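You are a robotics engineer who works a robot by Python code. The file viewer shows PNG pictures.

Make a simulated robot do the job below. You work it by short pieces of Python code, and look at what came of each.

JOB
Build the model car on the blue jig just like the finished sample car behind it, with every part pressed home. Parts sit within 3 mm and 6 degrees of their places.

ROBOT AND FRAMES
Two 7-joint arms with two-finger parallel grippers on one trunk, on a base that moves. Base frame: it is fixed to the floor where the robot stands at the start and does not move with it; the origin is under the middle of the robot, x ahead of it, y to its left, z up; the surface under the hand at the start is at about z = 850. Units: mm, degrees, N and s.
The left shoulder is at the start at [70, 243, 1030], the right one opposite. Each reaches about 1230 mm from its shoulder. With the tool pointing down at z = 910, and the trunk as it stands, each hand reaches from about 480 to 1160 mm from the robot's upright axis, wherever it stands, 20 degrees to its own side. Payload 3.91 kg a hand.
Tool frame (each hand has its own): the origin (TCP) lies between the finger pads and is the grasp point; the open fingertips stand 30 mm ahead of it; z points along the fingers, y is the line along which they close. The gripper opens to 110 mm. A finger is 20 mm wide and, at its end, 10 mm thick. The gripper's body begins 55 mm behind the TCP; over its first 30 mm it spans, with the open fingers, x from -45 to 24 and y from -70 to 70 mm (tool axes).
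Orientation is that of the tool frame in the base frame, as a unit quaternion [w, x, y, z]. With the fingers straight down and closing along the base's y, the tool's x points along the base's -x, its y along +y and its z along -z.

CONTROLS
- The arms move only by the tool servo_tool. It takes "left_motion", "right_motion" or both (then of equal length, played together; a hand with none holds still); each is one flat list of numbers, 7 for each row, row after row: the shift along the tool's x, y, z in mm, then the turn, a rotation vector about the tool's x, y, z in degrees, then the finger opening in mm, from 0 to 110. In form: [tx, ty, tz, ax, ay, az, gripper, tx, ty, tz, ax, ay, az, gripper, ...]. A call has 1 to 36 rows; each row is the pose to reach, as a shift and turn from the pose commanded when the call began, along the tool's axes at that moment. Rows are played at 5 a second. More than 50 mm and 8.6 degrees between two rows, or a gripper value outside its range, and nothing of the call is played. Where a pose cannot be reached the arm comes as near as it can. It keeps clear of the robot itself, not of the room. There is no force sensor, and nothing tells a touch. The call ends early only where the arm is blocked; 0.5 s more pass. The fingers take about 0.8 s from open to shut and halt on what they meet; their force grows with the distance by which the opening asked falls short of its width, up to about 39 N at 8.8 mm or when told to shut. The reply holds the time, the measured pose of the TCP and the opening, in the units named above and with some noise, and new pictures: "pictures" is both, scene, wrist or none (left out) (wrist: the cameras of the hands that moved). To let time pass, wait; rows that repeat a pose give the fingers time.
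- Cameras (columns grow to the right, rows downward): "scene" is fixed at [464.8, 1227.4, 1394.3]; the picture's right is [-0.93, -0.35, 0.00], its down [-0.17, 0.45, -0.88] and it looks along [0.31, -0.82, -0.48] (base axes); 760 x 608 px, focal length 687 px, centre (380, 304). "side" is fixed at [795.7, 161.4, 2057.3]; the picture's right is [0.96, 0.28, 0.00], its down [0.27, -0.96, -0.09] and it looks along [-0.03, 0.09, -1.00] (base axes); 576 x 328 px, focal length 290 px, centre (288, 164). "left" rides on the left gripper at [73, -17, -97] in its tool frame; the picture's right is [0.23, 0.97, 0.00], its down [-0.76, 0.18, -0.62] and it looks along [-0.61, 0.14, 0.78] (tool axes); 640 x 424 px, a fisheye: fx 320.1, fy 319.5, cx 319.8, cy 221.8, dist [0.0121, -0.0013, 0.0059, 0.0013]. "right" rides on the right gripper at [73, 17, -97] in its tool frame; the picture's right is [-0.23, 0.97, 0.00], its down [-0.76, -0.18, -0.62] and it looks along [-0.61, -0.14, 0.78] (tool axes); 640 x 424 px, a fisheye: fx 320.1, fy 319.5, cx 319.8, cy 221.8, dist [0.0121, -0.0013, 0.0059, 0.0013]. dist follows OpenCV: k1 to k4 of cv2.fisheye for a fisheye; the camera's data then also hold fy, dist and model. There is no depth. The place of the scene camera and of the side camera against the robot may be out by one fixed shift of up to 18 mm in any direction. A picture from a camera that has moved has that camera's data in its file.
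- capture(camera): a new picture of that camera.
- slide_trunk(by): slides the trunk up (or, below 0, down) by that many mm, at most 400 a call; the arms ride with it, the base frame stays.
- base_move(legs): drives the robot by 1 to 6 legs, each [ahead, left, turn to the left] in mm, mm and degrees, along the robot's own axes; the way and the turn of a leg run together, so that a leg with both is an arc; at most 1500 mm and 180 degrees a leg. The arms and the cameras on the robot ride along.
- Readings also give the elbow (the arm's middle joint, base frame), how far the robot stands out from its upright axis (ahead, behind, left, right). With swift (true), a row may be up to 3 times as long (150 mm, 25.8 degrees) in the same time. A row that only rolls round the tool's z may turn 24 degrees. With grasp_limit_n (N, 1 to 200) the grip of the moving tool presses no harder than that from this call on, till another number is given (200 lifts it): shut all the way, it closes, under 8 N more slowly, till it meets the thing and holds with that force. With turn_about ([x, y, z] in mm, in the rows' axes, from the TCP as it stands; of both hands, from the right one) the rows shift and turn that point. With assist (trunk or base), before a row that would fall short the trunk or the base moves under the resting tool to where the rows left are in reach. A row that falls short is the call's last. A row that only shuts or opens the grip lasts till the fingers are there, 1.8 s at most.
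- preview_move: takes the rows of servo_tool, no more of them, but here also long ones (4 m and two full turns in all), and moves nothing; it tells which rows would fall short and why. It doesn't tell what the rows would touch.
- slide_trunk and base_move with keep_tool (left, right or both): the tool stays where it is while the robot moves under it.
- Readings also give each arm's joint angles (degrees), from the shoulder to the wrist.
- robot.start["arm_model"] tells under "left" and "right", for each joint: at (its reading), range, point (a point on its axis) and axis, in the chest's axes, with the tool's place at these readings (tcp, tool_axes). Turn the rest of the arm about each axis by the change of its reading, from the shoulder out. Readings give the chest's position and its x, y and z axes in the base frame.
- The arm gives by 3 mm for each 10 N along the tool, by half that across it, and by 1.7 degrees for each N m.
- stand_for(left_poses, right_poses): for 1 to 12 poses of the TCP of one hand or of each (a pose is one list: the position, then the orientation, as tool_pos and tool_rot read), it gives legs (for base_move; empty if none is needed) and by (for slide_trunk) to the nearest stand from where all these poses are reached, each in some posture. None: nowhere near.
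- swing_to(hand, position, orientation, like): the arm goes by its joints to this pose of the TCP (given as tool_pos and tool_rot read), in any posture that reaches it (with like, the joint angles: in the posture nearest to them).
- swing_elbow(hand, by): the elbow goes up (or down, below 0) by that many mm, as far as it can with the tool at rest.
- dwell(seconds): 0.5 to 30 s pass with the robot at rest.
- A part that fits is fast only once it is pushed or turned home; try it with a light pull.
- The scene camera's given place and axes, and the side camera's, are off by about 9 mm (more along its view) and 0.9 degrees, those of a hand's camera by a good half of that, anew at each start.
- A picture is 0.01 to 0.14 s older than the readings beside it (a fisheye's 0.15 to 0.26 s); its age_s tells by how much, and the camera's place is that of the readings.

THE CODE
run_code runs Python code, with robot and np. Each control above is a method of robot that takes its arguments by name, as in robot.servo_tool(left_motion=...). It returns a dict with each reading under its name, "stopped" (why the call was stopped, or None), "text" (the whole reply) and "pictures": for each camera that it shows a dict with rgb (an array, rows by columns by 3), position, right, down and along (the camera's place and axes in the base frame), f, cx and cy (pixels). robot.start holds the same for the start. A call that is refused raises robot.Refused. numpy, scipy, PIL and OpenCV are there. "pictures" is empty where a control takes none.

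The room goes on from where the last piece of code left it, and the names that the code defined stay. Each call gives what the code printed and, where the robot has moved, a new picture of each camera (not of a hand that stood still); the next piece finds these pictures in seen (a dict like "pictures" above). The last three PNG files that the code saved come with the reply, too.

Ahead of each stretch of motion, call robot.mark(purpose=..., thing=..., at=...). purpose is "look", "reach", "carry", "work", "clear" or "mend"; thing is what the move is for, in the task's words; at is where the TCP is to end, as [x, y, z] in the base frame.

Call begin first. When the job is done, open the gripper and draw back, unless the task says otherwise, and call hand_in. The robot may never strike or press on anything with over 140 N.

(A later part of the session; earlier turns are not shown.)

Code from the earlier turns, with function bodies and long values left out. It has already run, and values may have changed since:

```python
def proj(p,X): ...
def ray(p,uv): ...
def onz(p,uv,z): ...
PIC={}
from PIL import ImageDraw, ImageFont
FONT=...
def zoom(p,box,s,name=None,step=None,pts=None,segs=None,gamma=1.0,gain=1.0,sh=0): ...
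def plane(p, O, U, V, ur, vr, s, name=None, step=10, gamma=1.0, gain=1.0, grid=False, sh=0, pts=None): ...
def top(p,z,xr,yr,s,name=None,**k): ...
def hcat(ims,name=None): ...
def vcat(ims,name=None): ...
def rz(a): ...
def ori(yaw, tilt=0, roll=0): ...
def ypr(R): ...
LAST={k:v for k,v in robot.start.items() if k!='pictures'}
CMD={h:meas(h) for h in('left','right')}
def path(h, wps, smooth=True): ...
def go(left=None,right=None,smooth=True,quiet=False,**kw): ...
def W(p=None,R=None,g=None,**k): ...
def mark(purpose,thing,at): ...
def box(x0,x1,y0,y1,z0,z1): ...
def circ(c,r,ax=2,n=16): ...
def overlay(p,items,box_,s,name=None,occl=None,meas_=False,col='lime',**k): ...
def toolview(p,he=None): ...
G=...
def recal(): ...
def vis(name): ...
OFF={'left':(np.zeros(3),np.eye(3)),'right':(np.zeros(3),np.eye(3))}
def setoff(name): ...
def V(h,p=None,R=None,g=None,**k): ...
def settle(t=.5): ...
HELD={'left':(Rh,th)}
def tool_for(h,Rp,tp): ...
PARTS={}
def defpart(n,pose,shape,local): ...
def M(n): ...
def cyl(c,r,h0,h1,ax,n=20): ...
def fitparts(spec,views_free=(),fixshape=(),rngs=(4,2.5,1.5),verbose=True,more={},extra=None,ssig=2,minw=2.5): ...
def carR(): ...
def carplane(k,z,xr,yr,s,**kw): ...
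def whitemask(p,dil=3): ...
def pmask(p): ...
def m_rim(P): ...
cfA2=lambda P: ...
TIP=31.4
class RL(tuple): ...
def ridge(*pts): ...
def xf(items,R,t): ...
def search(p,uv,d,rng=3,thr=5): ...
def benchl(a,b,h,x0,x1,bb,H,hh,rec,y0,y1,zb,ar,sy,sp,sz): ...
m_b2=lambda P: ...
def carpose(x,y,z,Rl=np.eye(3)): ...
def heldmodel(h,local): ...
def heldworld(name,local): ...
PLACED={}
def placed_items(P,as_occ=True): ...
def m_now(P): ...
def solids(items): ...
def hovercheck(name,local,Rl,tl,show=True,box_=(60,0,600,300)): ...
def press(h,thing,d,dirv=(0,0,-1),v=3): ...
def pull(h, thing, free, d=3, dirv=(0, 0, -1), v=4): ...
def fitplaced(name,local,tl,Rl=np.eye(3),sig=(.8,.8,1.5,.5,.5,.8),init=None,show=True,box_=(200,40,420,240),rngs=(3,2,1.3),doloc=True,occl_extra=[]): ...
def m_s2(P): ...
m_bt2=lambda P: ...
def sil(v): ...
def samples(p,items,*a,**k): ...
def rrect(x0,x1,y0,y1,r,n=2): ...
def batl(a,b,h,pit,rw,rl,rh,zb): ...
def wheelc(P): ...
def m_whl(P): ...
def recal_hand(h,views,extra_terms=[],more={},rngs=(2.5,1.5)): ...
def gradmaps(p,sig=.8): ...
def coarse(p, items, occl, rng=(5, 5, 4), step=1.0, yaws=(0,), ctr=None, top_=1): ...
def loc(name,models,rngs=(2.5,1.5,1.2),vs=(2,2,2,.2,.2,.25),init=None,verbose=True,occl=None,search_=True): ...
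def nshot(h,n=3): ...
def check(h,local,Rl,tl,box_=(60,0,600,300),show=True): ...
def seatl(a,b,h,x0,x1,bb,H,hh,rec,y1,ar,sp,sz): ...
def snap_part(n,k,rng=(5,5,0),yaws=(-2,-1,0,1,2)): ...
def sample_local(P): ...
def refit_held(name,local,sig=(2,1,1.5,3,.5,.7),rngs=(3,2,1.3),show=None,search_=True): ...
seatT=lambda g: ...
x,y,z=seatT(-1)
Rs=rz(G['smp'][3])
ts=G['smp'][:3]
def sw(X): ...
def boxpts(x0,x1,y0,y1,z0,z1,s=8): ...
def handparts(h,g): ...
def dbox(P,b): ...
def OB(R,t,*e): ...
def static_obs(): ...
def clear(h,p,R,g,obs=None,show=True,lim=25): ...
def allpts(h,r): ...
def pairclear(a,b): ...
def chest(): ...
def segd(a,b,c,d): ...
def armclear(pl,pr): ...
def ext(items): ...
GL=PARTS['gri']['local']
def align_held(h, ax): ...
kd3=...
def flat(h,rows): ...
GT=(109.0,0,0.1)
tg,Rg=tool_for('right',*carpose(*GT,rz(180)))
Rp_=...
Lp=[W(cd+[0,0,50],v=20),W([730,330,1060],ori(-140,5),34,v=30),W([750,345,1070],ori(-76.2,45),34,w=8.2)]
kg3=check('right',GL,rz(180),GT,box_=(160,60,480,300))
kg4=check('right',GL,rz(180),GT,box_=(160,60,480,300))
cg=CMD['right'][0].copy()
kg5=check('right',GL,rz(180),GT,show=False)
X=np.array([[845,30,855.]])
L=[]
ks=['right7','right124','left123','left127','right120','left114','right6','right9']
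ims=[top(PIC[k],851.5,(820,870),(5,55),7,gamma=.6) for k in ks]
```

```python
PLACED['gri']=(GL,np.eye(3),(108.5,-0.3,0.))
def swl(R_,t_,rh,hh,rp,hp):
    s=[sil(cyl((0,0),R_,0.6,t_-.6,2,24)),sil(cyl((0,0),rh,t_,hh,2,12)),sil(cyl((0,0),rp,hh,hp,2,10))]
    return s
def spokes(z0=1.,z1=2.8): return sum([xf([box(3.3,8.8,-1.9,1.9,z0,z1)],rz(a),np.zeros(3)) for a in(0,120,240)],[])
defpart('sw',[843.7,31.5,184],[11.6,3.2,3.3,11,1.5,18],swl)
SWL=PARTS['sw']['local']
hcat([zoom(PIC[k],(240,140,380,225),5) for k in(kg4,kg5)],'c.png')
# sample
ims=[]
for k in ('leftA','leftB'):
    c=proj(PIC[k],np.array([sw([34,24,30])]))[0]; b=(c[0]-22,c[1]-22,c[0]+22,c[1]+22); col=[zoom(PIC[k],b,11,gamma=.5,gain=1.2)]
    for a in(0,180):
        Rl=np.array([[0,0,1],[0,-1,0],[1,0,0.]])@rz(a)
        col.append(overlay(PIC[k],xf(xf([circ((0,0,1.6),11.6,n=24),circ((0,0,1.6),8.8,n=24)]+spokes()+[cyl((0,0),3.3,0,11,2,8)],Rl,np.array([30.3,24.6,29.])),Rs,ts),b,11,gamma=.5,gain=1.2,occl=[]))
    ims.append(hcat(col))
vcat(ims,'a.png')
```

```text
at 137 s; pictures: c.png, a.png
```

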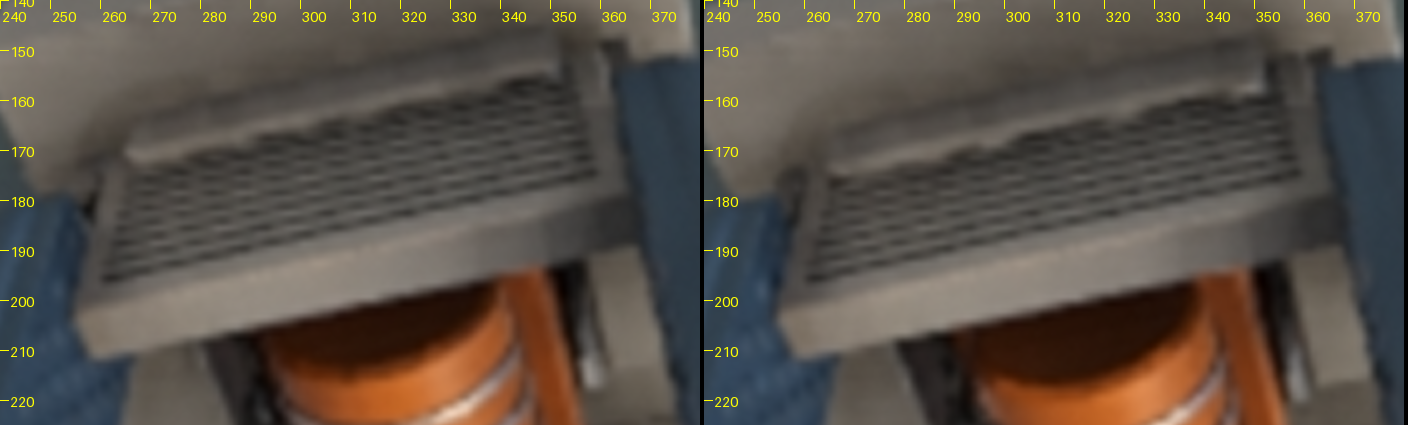

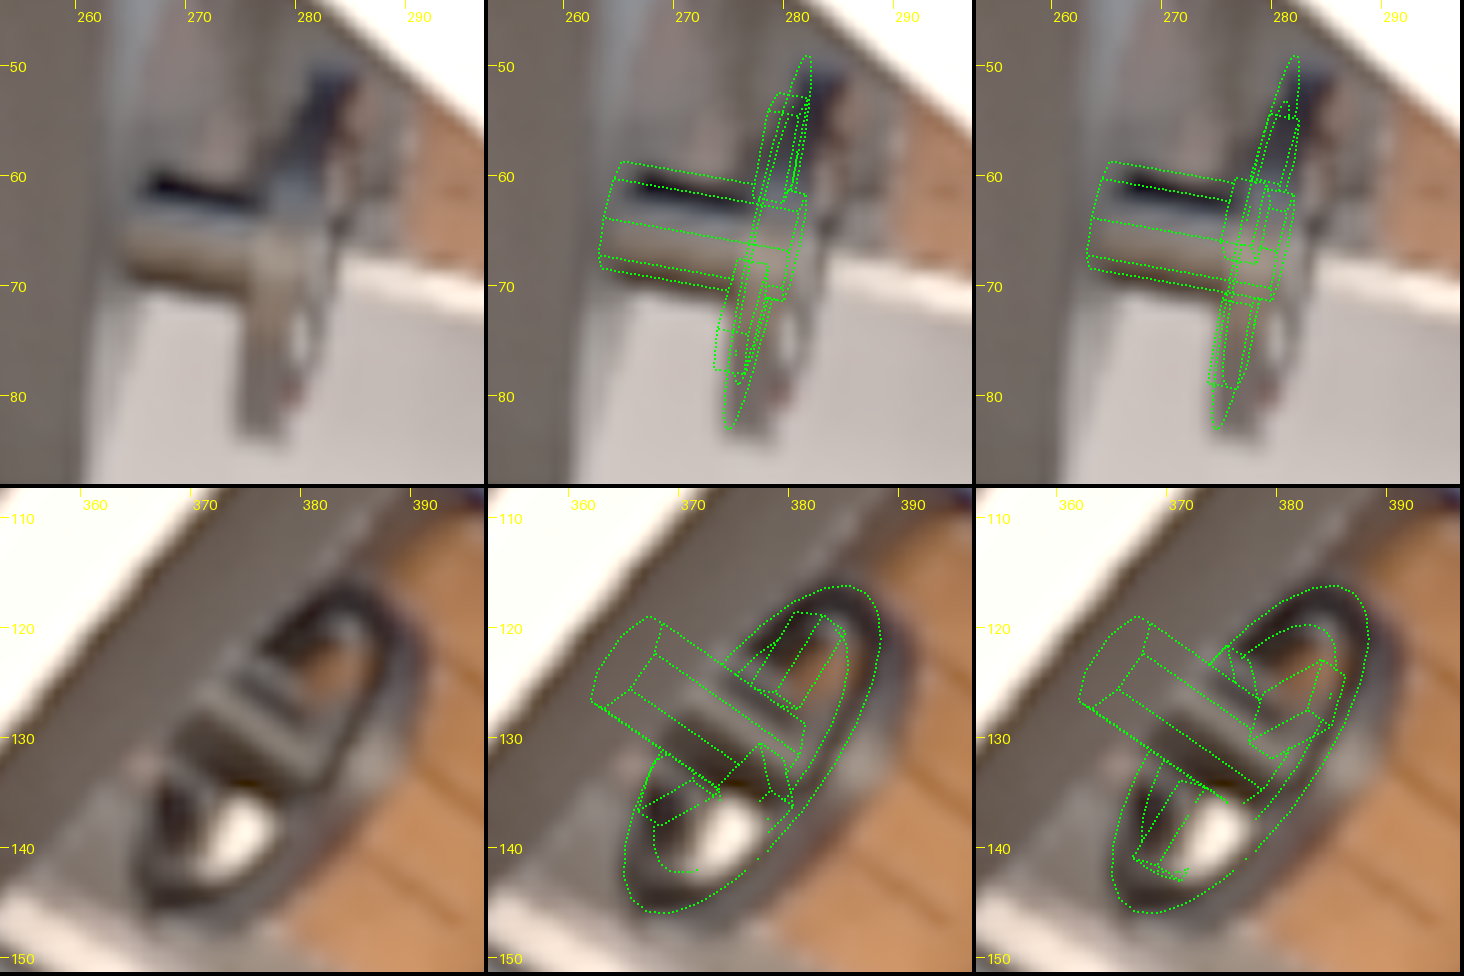

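```python
C=sw([30.3,24.6,29.5]); L=[]
for k,p in PIC.items():
    uv=proj(p,C[None])[0]; H_,W_=p['rgb'].shape[:2]; dist=np.linalg.norm(p['position']-C); d=Rs.T@(p['position']-C)
    if 5<uv[0]<W_-5 and 5<uv[1]<H_-5 and p['f']/dist>0.5: L.append(k); print(k,uv.round(),round(p['f']/dist,2),d.round())
ims=[]
for k in L:
    p=PIC[k]; c=proj(p,C[None])[0]; r=p['f']/np.linalg.norm(p['position']-C)*24
    im=zoom(p,(c[0]-r,c[1]-r,c[0]+r,c[1]+r),120/r,gamma=.5,step=1000).resize((240,240)); ImageDraw.Draw(im).text((2,2),k,fill='cyan',font=FONT); ims.append(im)
vcat([hcat(ims[i:i+6]) for i in range(0,len(ims),6)],'a.png')
```

```text
scene0 [230. 223.] 0.58 [-1023.  -394.   438.]
right0 [630. 155.] 0.53 [ 382. -345.  326.]
left1 [ 88. 240.] 0.57 [-376. -283.  313.]
scene1 [230. 223.] 0.58 [-1023.  -394.   438.]
right2 [454. 373.] 0.64 [ 217. -417.  174.]
scene4 [230. 223.] 0.58 [-1023.  -394.   438.]
right3 [454. 375.] 0.64 [ 218. -416.  172.]
right4 [454. 374.] 0.64 [ 218. -416.  172.]
scene5 [230. 223.] 0.58 [-1023.  -394.   438.]
right5 [454. 374.] 0.64 [ 218. -416.  172.]
scene6 [230. 223.] 0.58 [-1023.  -394.   438.]
right6 [454. 375.] 0.64 [ 218. -416.  172.]
scene7 [230. 223.] 0.58 [-1023.  -394.   438.]
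leftA [281.  67.] 1.49 [ -17. -163.  139.]
leftB [378. 133.] 1.51 [ 84. -68. 182.]
scene8 [230. 223.] 0.58 [-1023.  -394.   438.]
scene9 [230. 223.] 0.58 [-1023.  -394.   438.]
left25 [110. 401.] 0.7 [-430. -128.   97.]
scene10 [230. 223.] 0.58 [-1023.  -394.   438.]
right110 [582. 382.] 0.77 [ 137. -383.   75.]
scene11 [230. 223.] 0.58 [-1023.  -394.   438.]
left129 [587. 186.] 0.8 [-211. -319.  122.]
at 137 s; pictures: a.png
```

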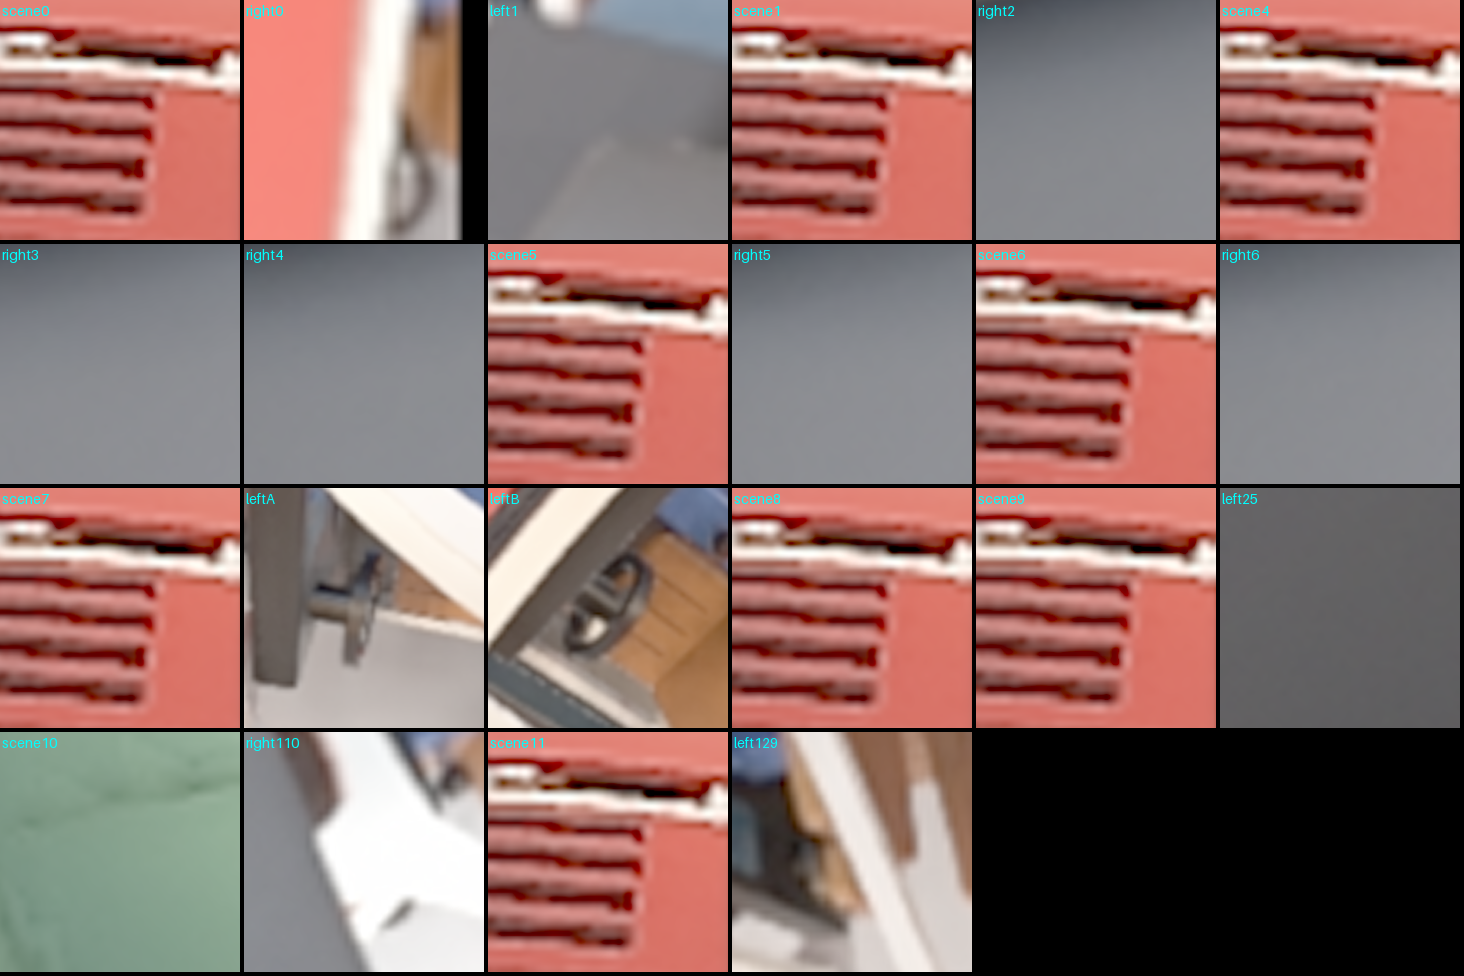

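```python
ims=[]
for k,x in (('leftB',30.3),('leftB',31.5),('left129',29.)):
    ims.append(plane(PIC[k],sw([x,0,0]),-Rs[:,1],[0,0,1],(-44,-4),(9,49),12,gamma=.55,gain=1.2))
hcat(ims,'a.png')
c=proj(PIC['left129'],C[None])[0]
hcat([zoom(PIC['left129'],(c[0]-45,c[1]-45,c[0]+45,c[1]+45),8,gamma=.5),overlay(PIC['left129'],xf([box(41,51,-41,41,1,40),circ((30,24.6,30),11.6,ax=0)],Rs,ts),(c[0]-45,c[1]-45,c[0]+45,c[1]+45),8,gamma=.5,occl=[])],'b.png')
```

```text
at 137 s; pictures: a.png, b.png
```

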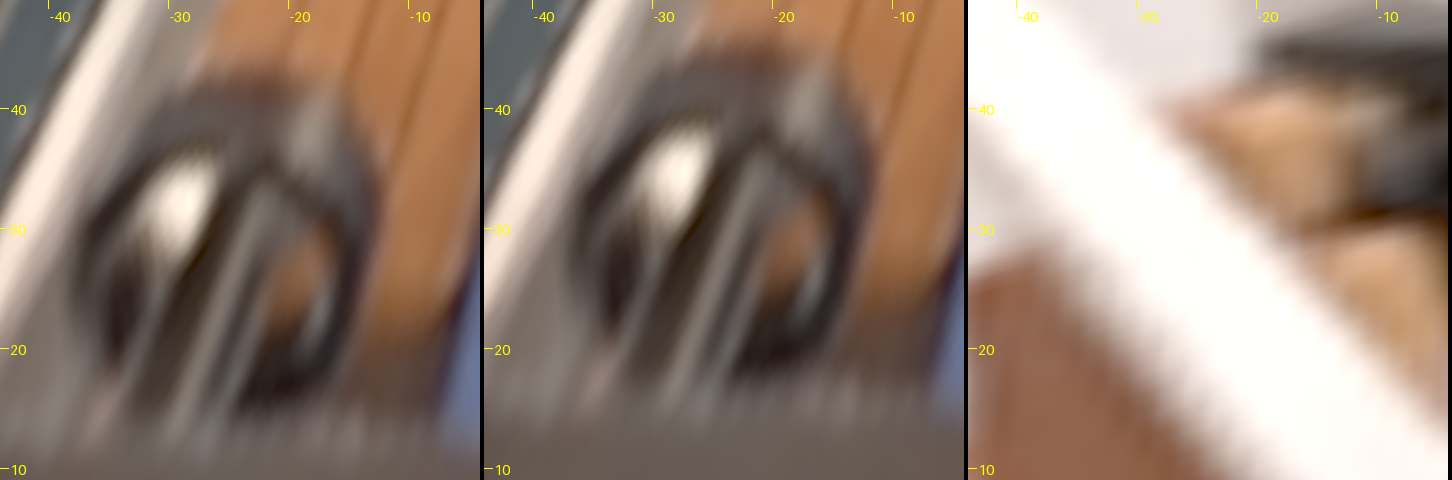

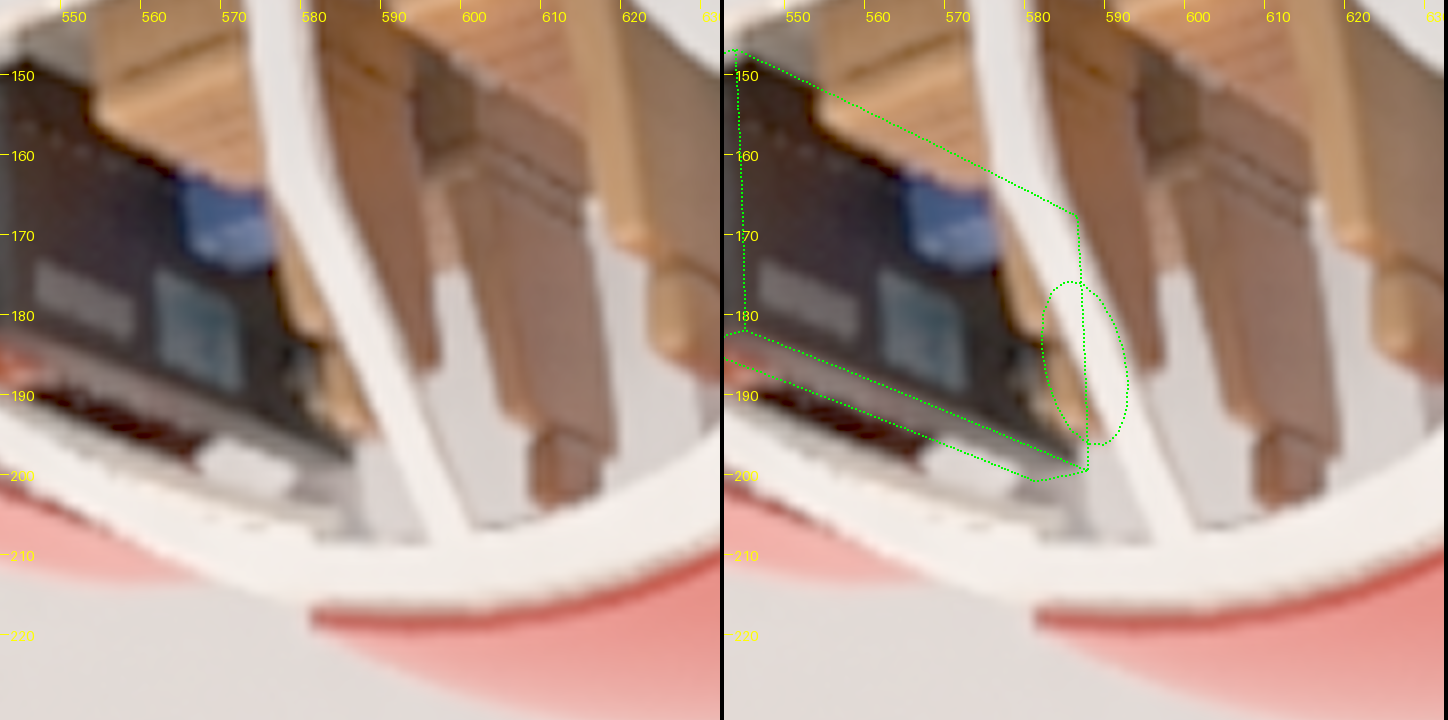

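```python
mark('clear','grille',tg+[0,0,40])
go(right=[W(cg+[0,0,-2],g=60,n=2),W(n=1)],quiet=True,smooth=False)
Rg_s=ori(-146); gs=np.r_[G['sw'][:2],849+7+TIP]
OFF['right']=(np.array([1.,0.,-2.]),np.eye(3))
Rp_=[W(cg+[0,0,38],v=20),W([790,85,985],ori(-200),30,w=8.3),V('right',gs+[-6,6,45],ori(-152),20,w=8.3),V('right',gs+[0,0,24],Rg_s,20,v=12)]
a=[(CMD['left'][0],CMD['left'][1],34)]; b=path('right',Rp_); print(pairclear(a,b))
mark('reach','steering wheel',gs+[0,0,24])
go(right=Rp_); settle(); ks1=nshot('right')
loc(ks1,[m_now,m_whl],vs=(2.5,2.5,2.5,.15,.15,.2))
overlay(PIC[ks1],m_now(G)+m_whl(G)+M('sw')(G),(0,0,640,320),2.3,'a.png',gamma=.75)
```

```text
[81, 81, 85, 90, 96, 102, 111, 122, 134, 147, 159, 173, 189, 202, 207, 211, 213, 215]
right [842.4  30.5 912. ] [-146.17    0.21    0.3 ] w 19.9 | err [-2.3 -1.   2.6] [-0.36  0.01 -0.17] | q [ 108.   26. -103.  104.  -76.   81.   42.]
right132:186/0.33 right132:0/0.00
   v_right132 [ 4.21  2.66 -1.77  0.25  0.07  0.04] +- [0.65 0.38 0.42 0.1  0.13 0.13]
vis right132 [843.23  32.91 910.15] [-146.39    0.06   -0.03] cmd-vis [ 1.47 -1.41 -0.75] [ 0.01 -0.07  0.39] read-vis [-0.83 -2.71  1.55] [-0.35 -0.06  0.22]
at 142 s; pictures: scene, right, side, a.png
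```

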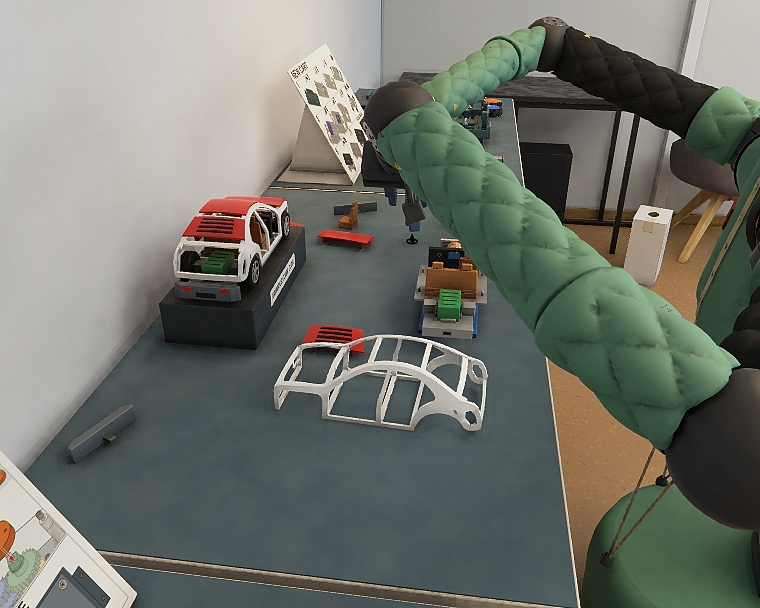

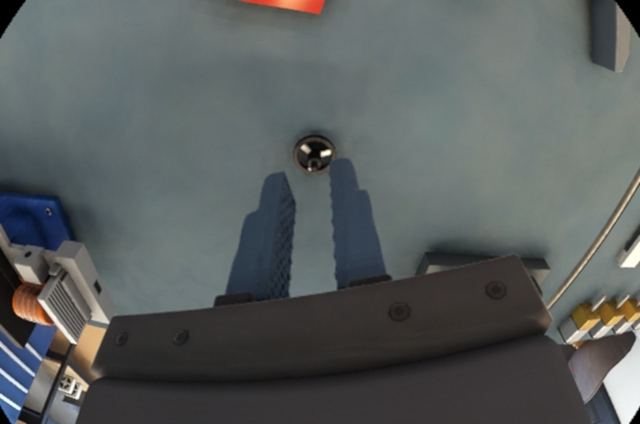

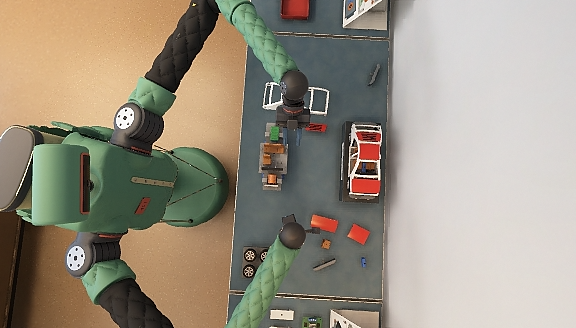

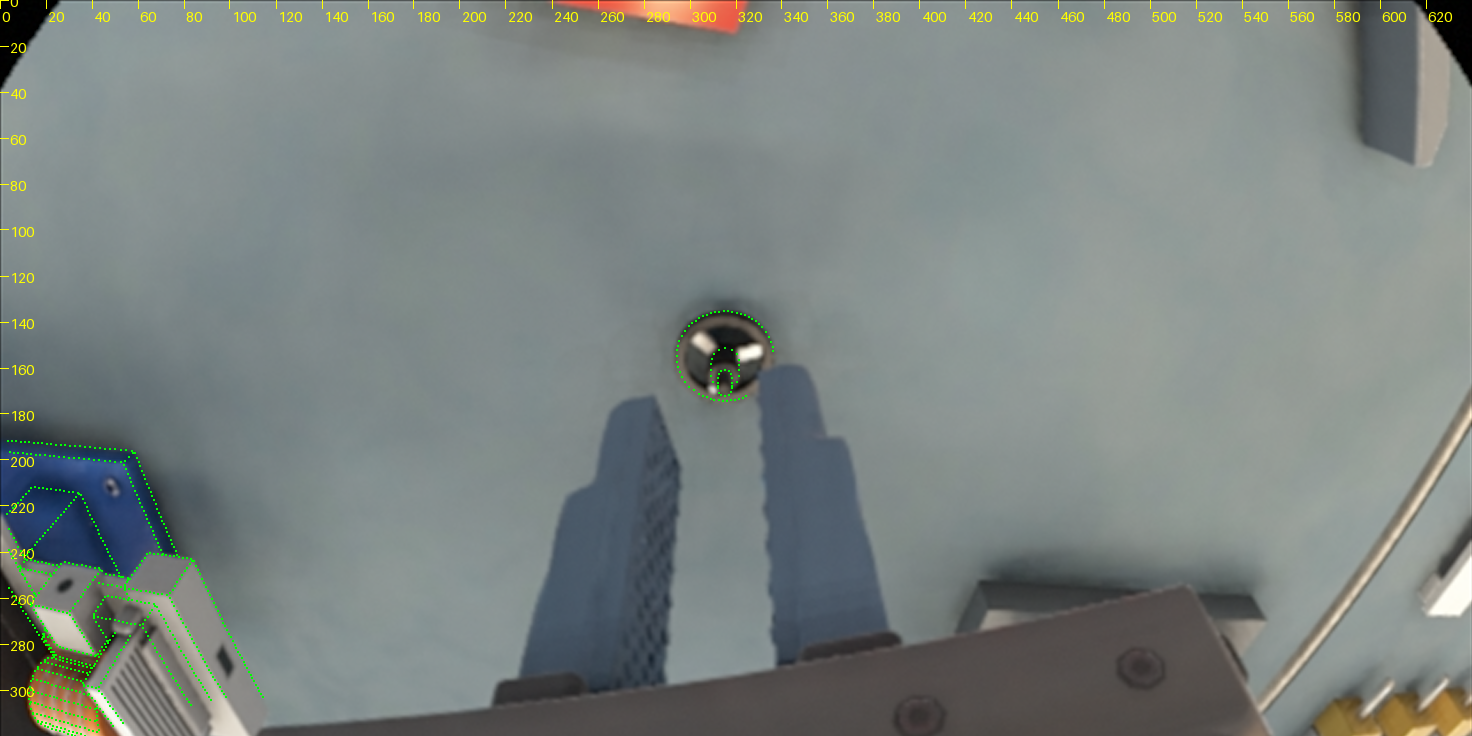

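```python
G['sw']=np.array([843.9,31.8,184.]); 
fitparts({'sw':[ks1,'right124','right7','left123','left127','right120']},views_free=(ks1,'right124','right7'),more={},extra=lambda P:np.r_[(P['sw'][2]-184)*10,(P['v_'+ks1][2]+1.5)/.7],rngs=(2.5,1.5,1.2),minw=1.2,ssig=1)
setoff(ks1)
ims=[]
for k in [ks1,'right124','right7','left123']:
    c=proj(PIC[k],np.array([np.r_[G['sw'][:2],856]]))[0]; b=(c[0]-26,c[1]-26,c[0]+26,c[1]+26)
    ims.append(vcat([zoom(PIC[k],b,7,gamma=.55),overlay(PIC[k],M('sw')(G),b,7,gamma=.55)]))
hcat(ims,'a.png')
x,y=G['sw'][:2]; top(PIC[ks1],G['tz']+2.8,(x-16,x+16),(y-16,y+16),25,'b.png',gamma=.6,pts=[(x+r*np.cos(np.radians(a)),y+r*np.sin(np.radians(a))) for a in(184,64,-56) for r in(0,4,8,11.6)])
```

```text
sw:right132:20/0.39 sw:right124:3/1.05 sw:right7:4/0.31 sw:left123:3/0.36 sw:left127:1/0.11 sw:right120:1/0.03
   sw [841.6   29.77 184.  ] +- [0.41 0.51 0.1 ]
   sw_s [10.98  3.24  3.49 11.    1.7  18.  ] +- [0.24 0.88 0.23 1.   0.19 1.  ]
   v_right132 [ 1.19  0.38 -1.1   0.01 -0.02  0.  ] +- [0.5  0.53 0.51 0.1  0.1  0.12]
   v_right124 [-0.95  0.11  0.    0.    0.02  0.04] +- [0.56 0.8  0.8  0.1  0.1  0.12]
   v_right7 [-0.01 -0.35  0.   -0.01  0.   -0.01] +- [0.8  0.54 0.8  0.1  0.1  0.12]
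vis right132 [840.21  30.64 910.81] [-146.43    0.12    0.23] cmd-vis [ 4.49  0.86 -1.41] [0.26 0.02 0.43] read-vis [ 2.19 -0.44  0.89] [-0.1   0.03  0.26]
Traceback (most recent call last):
  File "code110", line 9, in <module>
    x,y=G['sw'][:2]; top(PIC[ks1],G['tz']+2.8,(x-16,x+16),(y-16,y+16),25,'b.png',gamma=.6,pts=[(x+r*np.cos(np.radians(a)),y+r*np.sin(np.radians(a))) for a in(184,64,-56) for r in(0,4,8,11.6)])
                     ~~~^^^^^^^^^^^^^^^^^^^^^^^^^^^^^^^^^^^^^^^^^^^^^^^^^^^^^^^^^^^^^^^^^^^^^^^^^^^^^^^^^^^^^^^^^^^^^^^^^^^^^^^^^^^^^^^^^^^^^^^^^^^^^^^^^^^^^^^^^^^^^^^^^^^^^^^^^^^^^^^^^^^^^^^^
  File "code3", line 51, in top
    def top(p,z,xr,yr,s,name=None,**k): return plane(p,[0,0,z],[1,0,0],[0,1,0],xr,yr,s,name,**k)
                                               ~~~~~^^^^^^^^^^^^^^^^^^^^^^^^^^^^^^^^^^^^^^^^^^^^
  File "code3", line 32, in plane
    O,U,V=[np.array(a,float) for a in (O,U,V)]
           ~~~~~~~~^^^^^^^^^
ValueError: setting an array element with a sequence. The requested array has an inhomogeneous shape after 1 dimensions. The detected shape was (3,) + inhomogeneous part.
at 142 s; pictures: a.png
```

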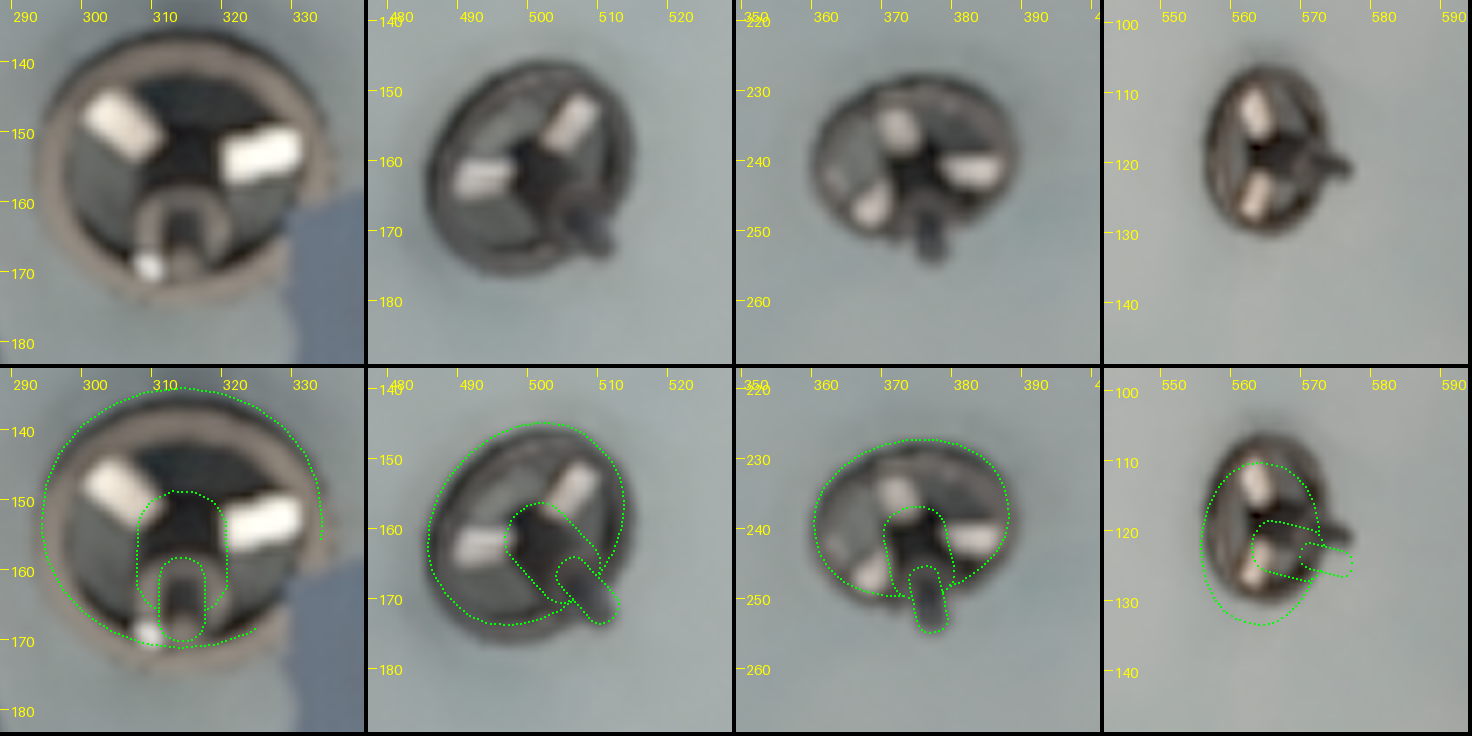

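```python
G['tz']=float(np.ravel(G['tz'])[0]) if False else G['tz']; TZ=float(np.ravel(G['tz'])[0])
for k in('right124','right7'): G['v_'+k]=G['v_'+k]*0
G['v_right124']=np.array([0.41,1.18,0.39,0.05,0.02,0.02]); recal()
loc(ks1,[m_now],vs=(2.,2.,2.,.12,.12,.2),verbose=False)
p=PIC[ks1]; zt=849.0+3.3
P=np.array([onz(p,uv,zt)[0] for uv in[(293.7,156.3),(314.3,137.8),(314.3,174.7),(297.8,156.3),(331,156.3),(314.3,142),(314.3,170.5)]])
c=(P[1]+P[2]+P[3]+P[4]+P[5]+P[6])/6; print(c,np.linalg.norm(P-c,axis=1))
def hgt(p,uv,c):
    d=ray(p,np.array([uv],float)); d=np.ravel(d[-1] if isinstance(d,tuple) else d); o=p['position']; s=((c-o)[:2]@d[:2])/(d[:2]@d[:2]); X=o+s*d; return X,s
for n,uv in(('hub',(314.4,163.7)),('pin',(314.4,168.5))):
    X,s=hgt(p,uv,c); print(n,X-c+[0,0,3.3],'mm/px',s/320)
for k,u0,u1,u2 in(('right124',(500.3,162),(506.3,167.6),(510,171.7)),('right7',(373.6,240.2),(375.8,246.3),(377.3,252.3))):
    c2=onz(PIC[k],u0,zt)[0]; print(k,c2,[hgt(PIC[k],u,c2)[0]-c2+[0,0,3.3] for u in(u1,u2)])
x,y=c[:2]; top(p,zt-.5,(x-16,x+16),(y-16,y+16),25,'b.png',gamma=.6,pts=[(x+r*np.cos(np.radians(a)),y+r*np.sin(np.radians(a))) for a in(184,64,-56) for r in(0,4,8,11.6)])
```

```text
vis right132 [843.09  32.97 910.29] [-146.4     0.08    0.04] cmd-vis [ 1.61 -1.47 -0.89] [ 0.07 -0.04  0.4 ] read-vis [-0.69 -2.77  1.41] [-0.29 -0.03  0.22]
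[843.24  31.93 852.3 ] [11.27 11.25 11.57  9.03  9.1   8.78  8.83]
hub [ 0.02 -0.06 11.58] mm/px 0.5270851644011076
pin [ 0.03 -0.08 16.76] mm/px 0.5129055642816092
right124 [844.15  31.84 852.3 ] [array([-0.44,  0.05, 11.79]), array([-0.42,  0.05, 17.24])]
right7 [841.69  29.37 852.3 ] [array([ 0.03,  0.71, 10.51]), array([ 0.04,  0.9 , 17.18])]
at 142 s; pictures: b.png
```

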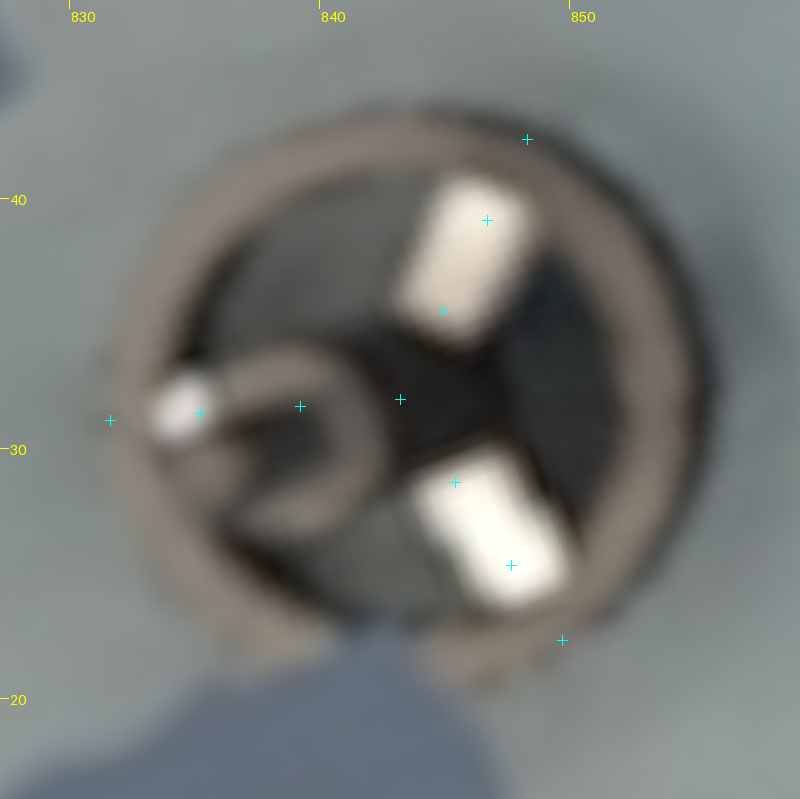

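```python
G['sw']=np.array([843.24,31.93,185.3]); G['sw_s']=np.array([11.35,3.3,3.5,11.6,1.5,17.2])
Rg_s=ori(-144.7); gs=np.r_[G['sw'][:2],849+6.6+TIP]
mark('reach','steering wheel',gs)
go(right=[V('right',gs+[0,0,12],Rg_s,v=6),V('right',gs,Rg_s,v=5)],quiet=True)
settle(); ks2=nshot('right'); loc(ks2,[m_now],vs=(2.,2.,2.,.12,.12,.2),verbose=False)
t,R=vis(ks2); q=toolview(PIC[ks2])
hcat([zoom(PIC[ks2],(270,125,360,215),8,gamma=.55),overlay(PIC[ks2],xf([circ((0,0,3.3),11.35,n=24),circ((0,0,3.3),8.9,n=24),circ((0,0,11.6),3.5),circ((0,0,17.2),1.5)],np.eye(3),np.r_[G['sw'][:2],849]),(270,125,360,215),8,gamma=.55)],'a.png')
print(R.T@(np.r_[G['sw'][:2],849]-t))
```

```text
vis right133 [843.5   31.97 887.07] [-144.5    -0.3    -0.23] cmd-vis [ 1.35 -1.52 -0.96] [-0.28  0.07  0.19] read-vis [ 0.9  -2.47  0.43] [-0.07 -0.04  0.03]
[-0.43  0.04 38.07]
at 144 s; pictures: scene, right, side, a.png
```

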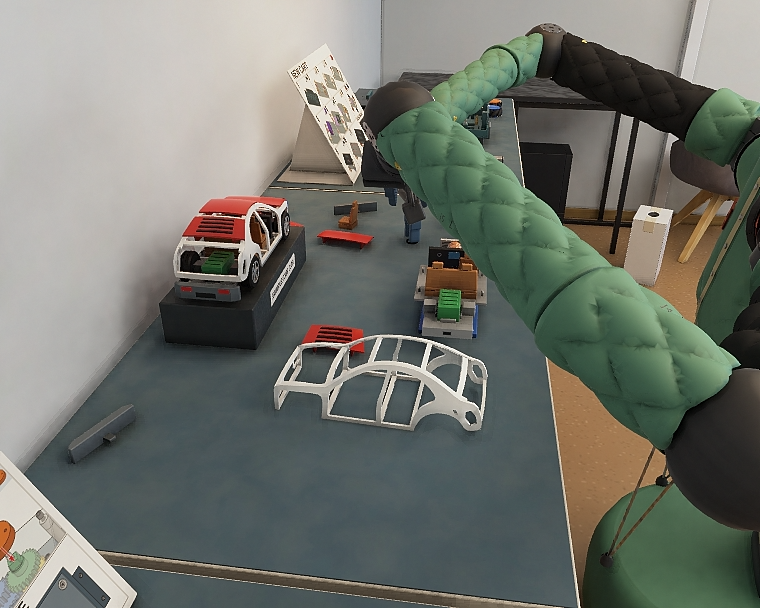

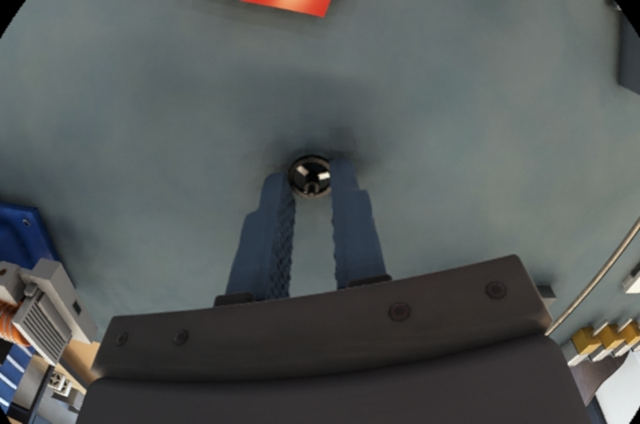

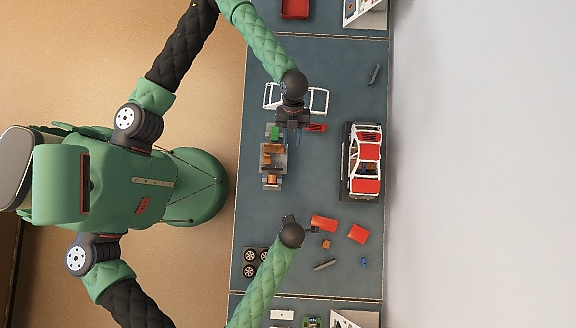

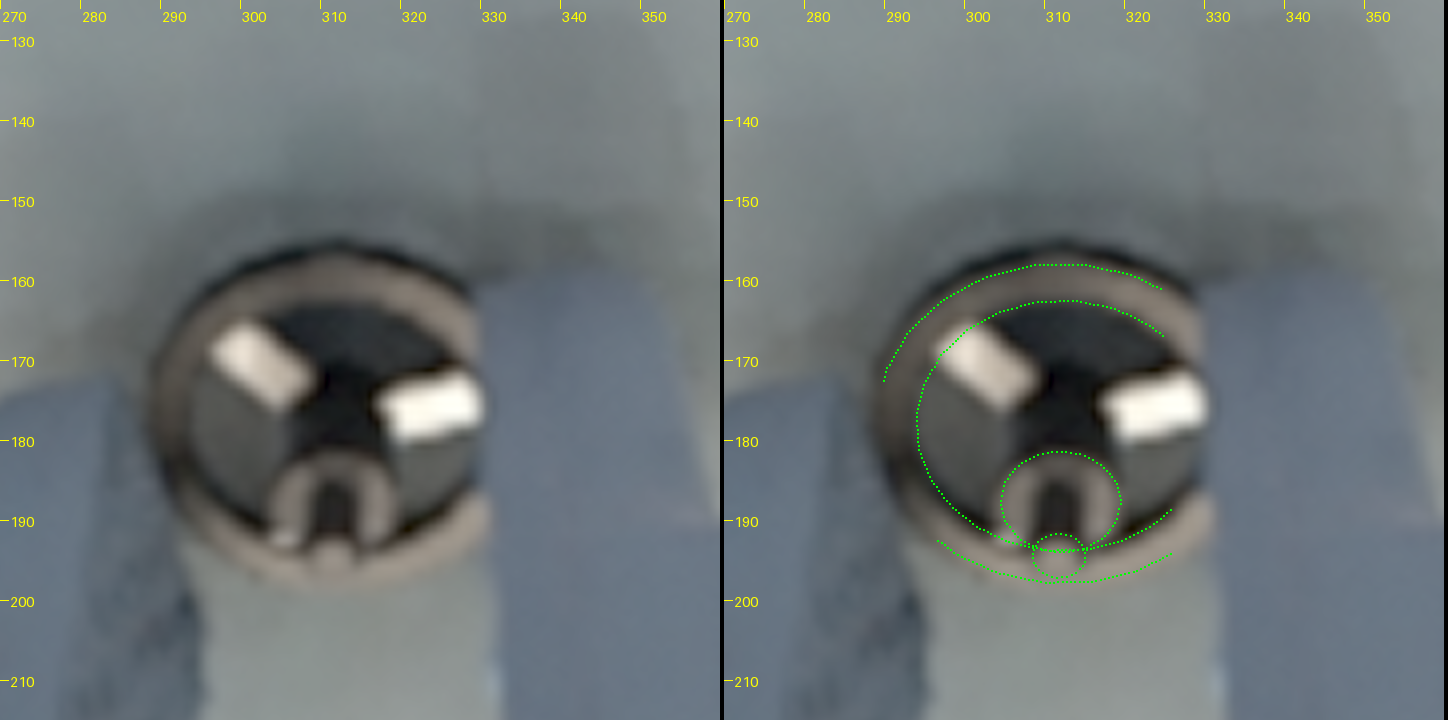

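```python
go(right=[W(g=0)],quiet=True); print(LAST['right_gripper_width'])
u=carR()[:,0]*[1,1,0]; u/=np.linalg.norm(u); Z=np.array([0,0,1.])
s_=(u+Z)/2**.5; zl=(u-Z)/2**.5
H=np.array([790,150,1010.])
Rw=np.c_[zl,np.cross(s_,zl),s_]      # wheel frame at hand-over: x spoke, z shaft
RinR=np.array([[0,1,0],[1,0,0],[0,0,-1.]])   # wheel in right tool
HELD['right']=(RinR,np.array([-0.43,0,38.07]))
RinL=np.array([[0,0,-1],[0,1,0],[1,0,0.]]); tinL=np.array([-4.35,0,24.5])
pr,Rr=tool_for('right',Rw,H); Rl=Rw@RinL.T; pl=H-Rl@tinL
print(pr,ypr(Rr),pl,ypr(Rl))
OFF['right']=(np.array([1.,0.,-1.5]),np.eye(3)); OFF['left']=(np.array([0,-.5,-1.7]),np.eye(3))
cs=CMD['right'][0].copy()
Rp_=[W(cs+[0,0,30],v=15),W([822,75,985],ori(-155,0,-18) if ypr(Rr)[2]<0 else ori(-155,0,18),v=25),V('right',pr,Rr,v=20)]
Lp=[W(n=5),V('left',pl-zl*80,Rl,34,v=28),V('left',pl-zl*35,Rl,34,v=15)]
a=path('left',Lp); b=path('right',Rp_); print(pairclear(a,b))
n=max(len(a),len(b)); a+=[a[-1]]*(n-len(a)); b+=[b[-1]]*(n-len(b))
print(robot.preview_move(left_motion=flat('left',a+[(pl+OFF['left'][0],Rl,34)]),right_motion=flat('right',b+[b[-1]]))['text'])
print(pairclear([(pl,Rl,34),(pl,Rl,22)],[(pr,Rr,6)]))
```

```text
6.3
[ 796.84  123.96 1036.92] [-166.2   -0.   -45. ] [ 785.13  169.81 1024.25] [-76.2  45.   -0. ]
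[218, 216, 214, 210, 205, 191, 161, 134, 110, 80, 53, 39, 25, 18]
every row is in reach
[6, 1]
at 145 s; pictures: scene, right, side
```

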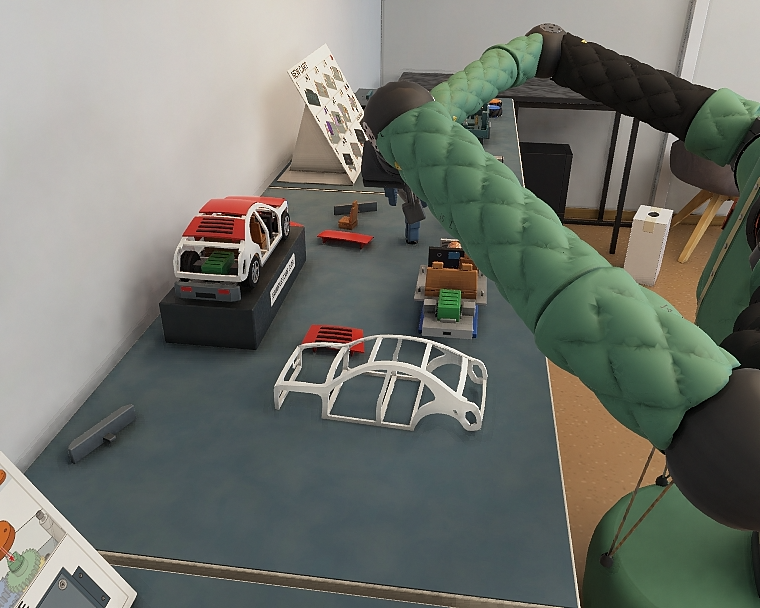

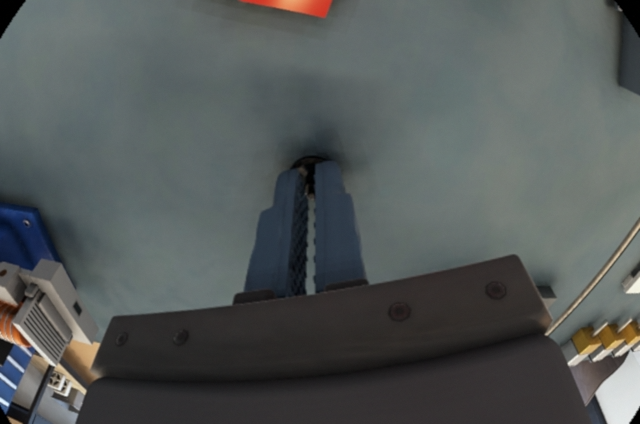

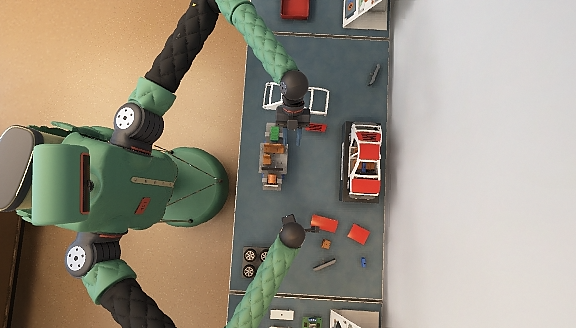

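```python
mark('carry','steering wheel to the left hand',pr)
go(left=Lp,right=Rp_); settle()
hl1=nshot('left'); hr1=nshot('right')
def swd(P=None): return [circ((0,0,0),11.35,n=24),circ((0,0,0),8.9,n=24),circ((0,0,3.3),11.35,n=24),circ((0,0,11.6),3.5),circ((0,0,17.2),1.5)]+spokes(.5,2.8)
print(G['fing'])
hcat([zoom(PIC[hl1],(230,60,410,260),4.2,gamma=.6),zoom(PIC[hr1],(170,60,400,260),4.2,gamma=.6)],'a.png')
```

```text
left [ 778.4  193.5 1050.3] [-76.49  44.71   0.24] w 33.7 | err [-0.83  0.15  3.  ] [ 0.32 -0.1  -0.12] | q [107.  65. -90. 122. 119. -56. -22.]
right [ 797.1  121.5 1037.5] [-166.15    0.15  -44.67] w 6.0 | err [-0.74 -2.46  2.08] [-0.35  0.07  0.05] | q [100.  30. -86. 107. -57.  57.  57.]
[ 9.65 30.08  0.28  0.  ]
at 149 s; pictures: scene, right, left, side, a.png
```

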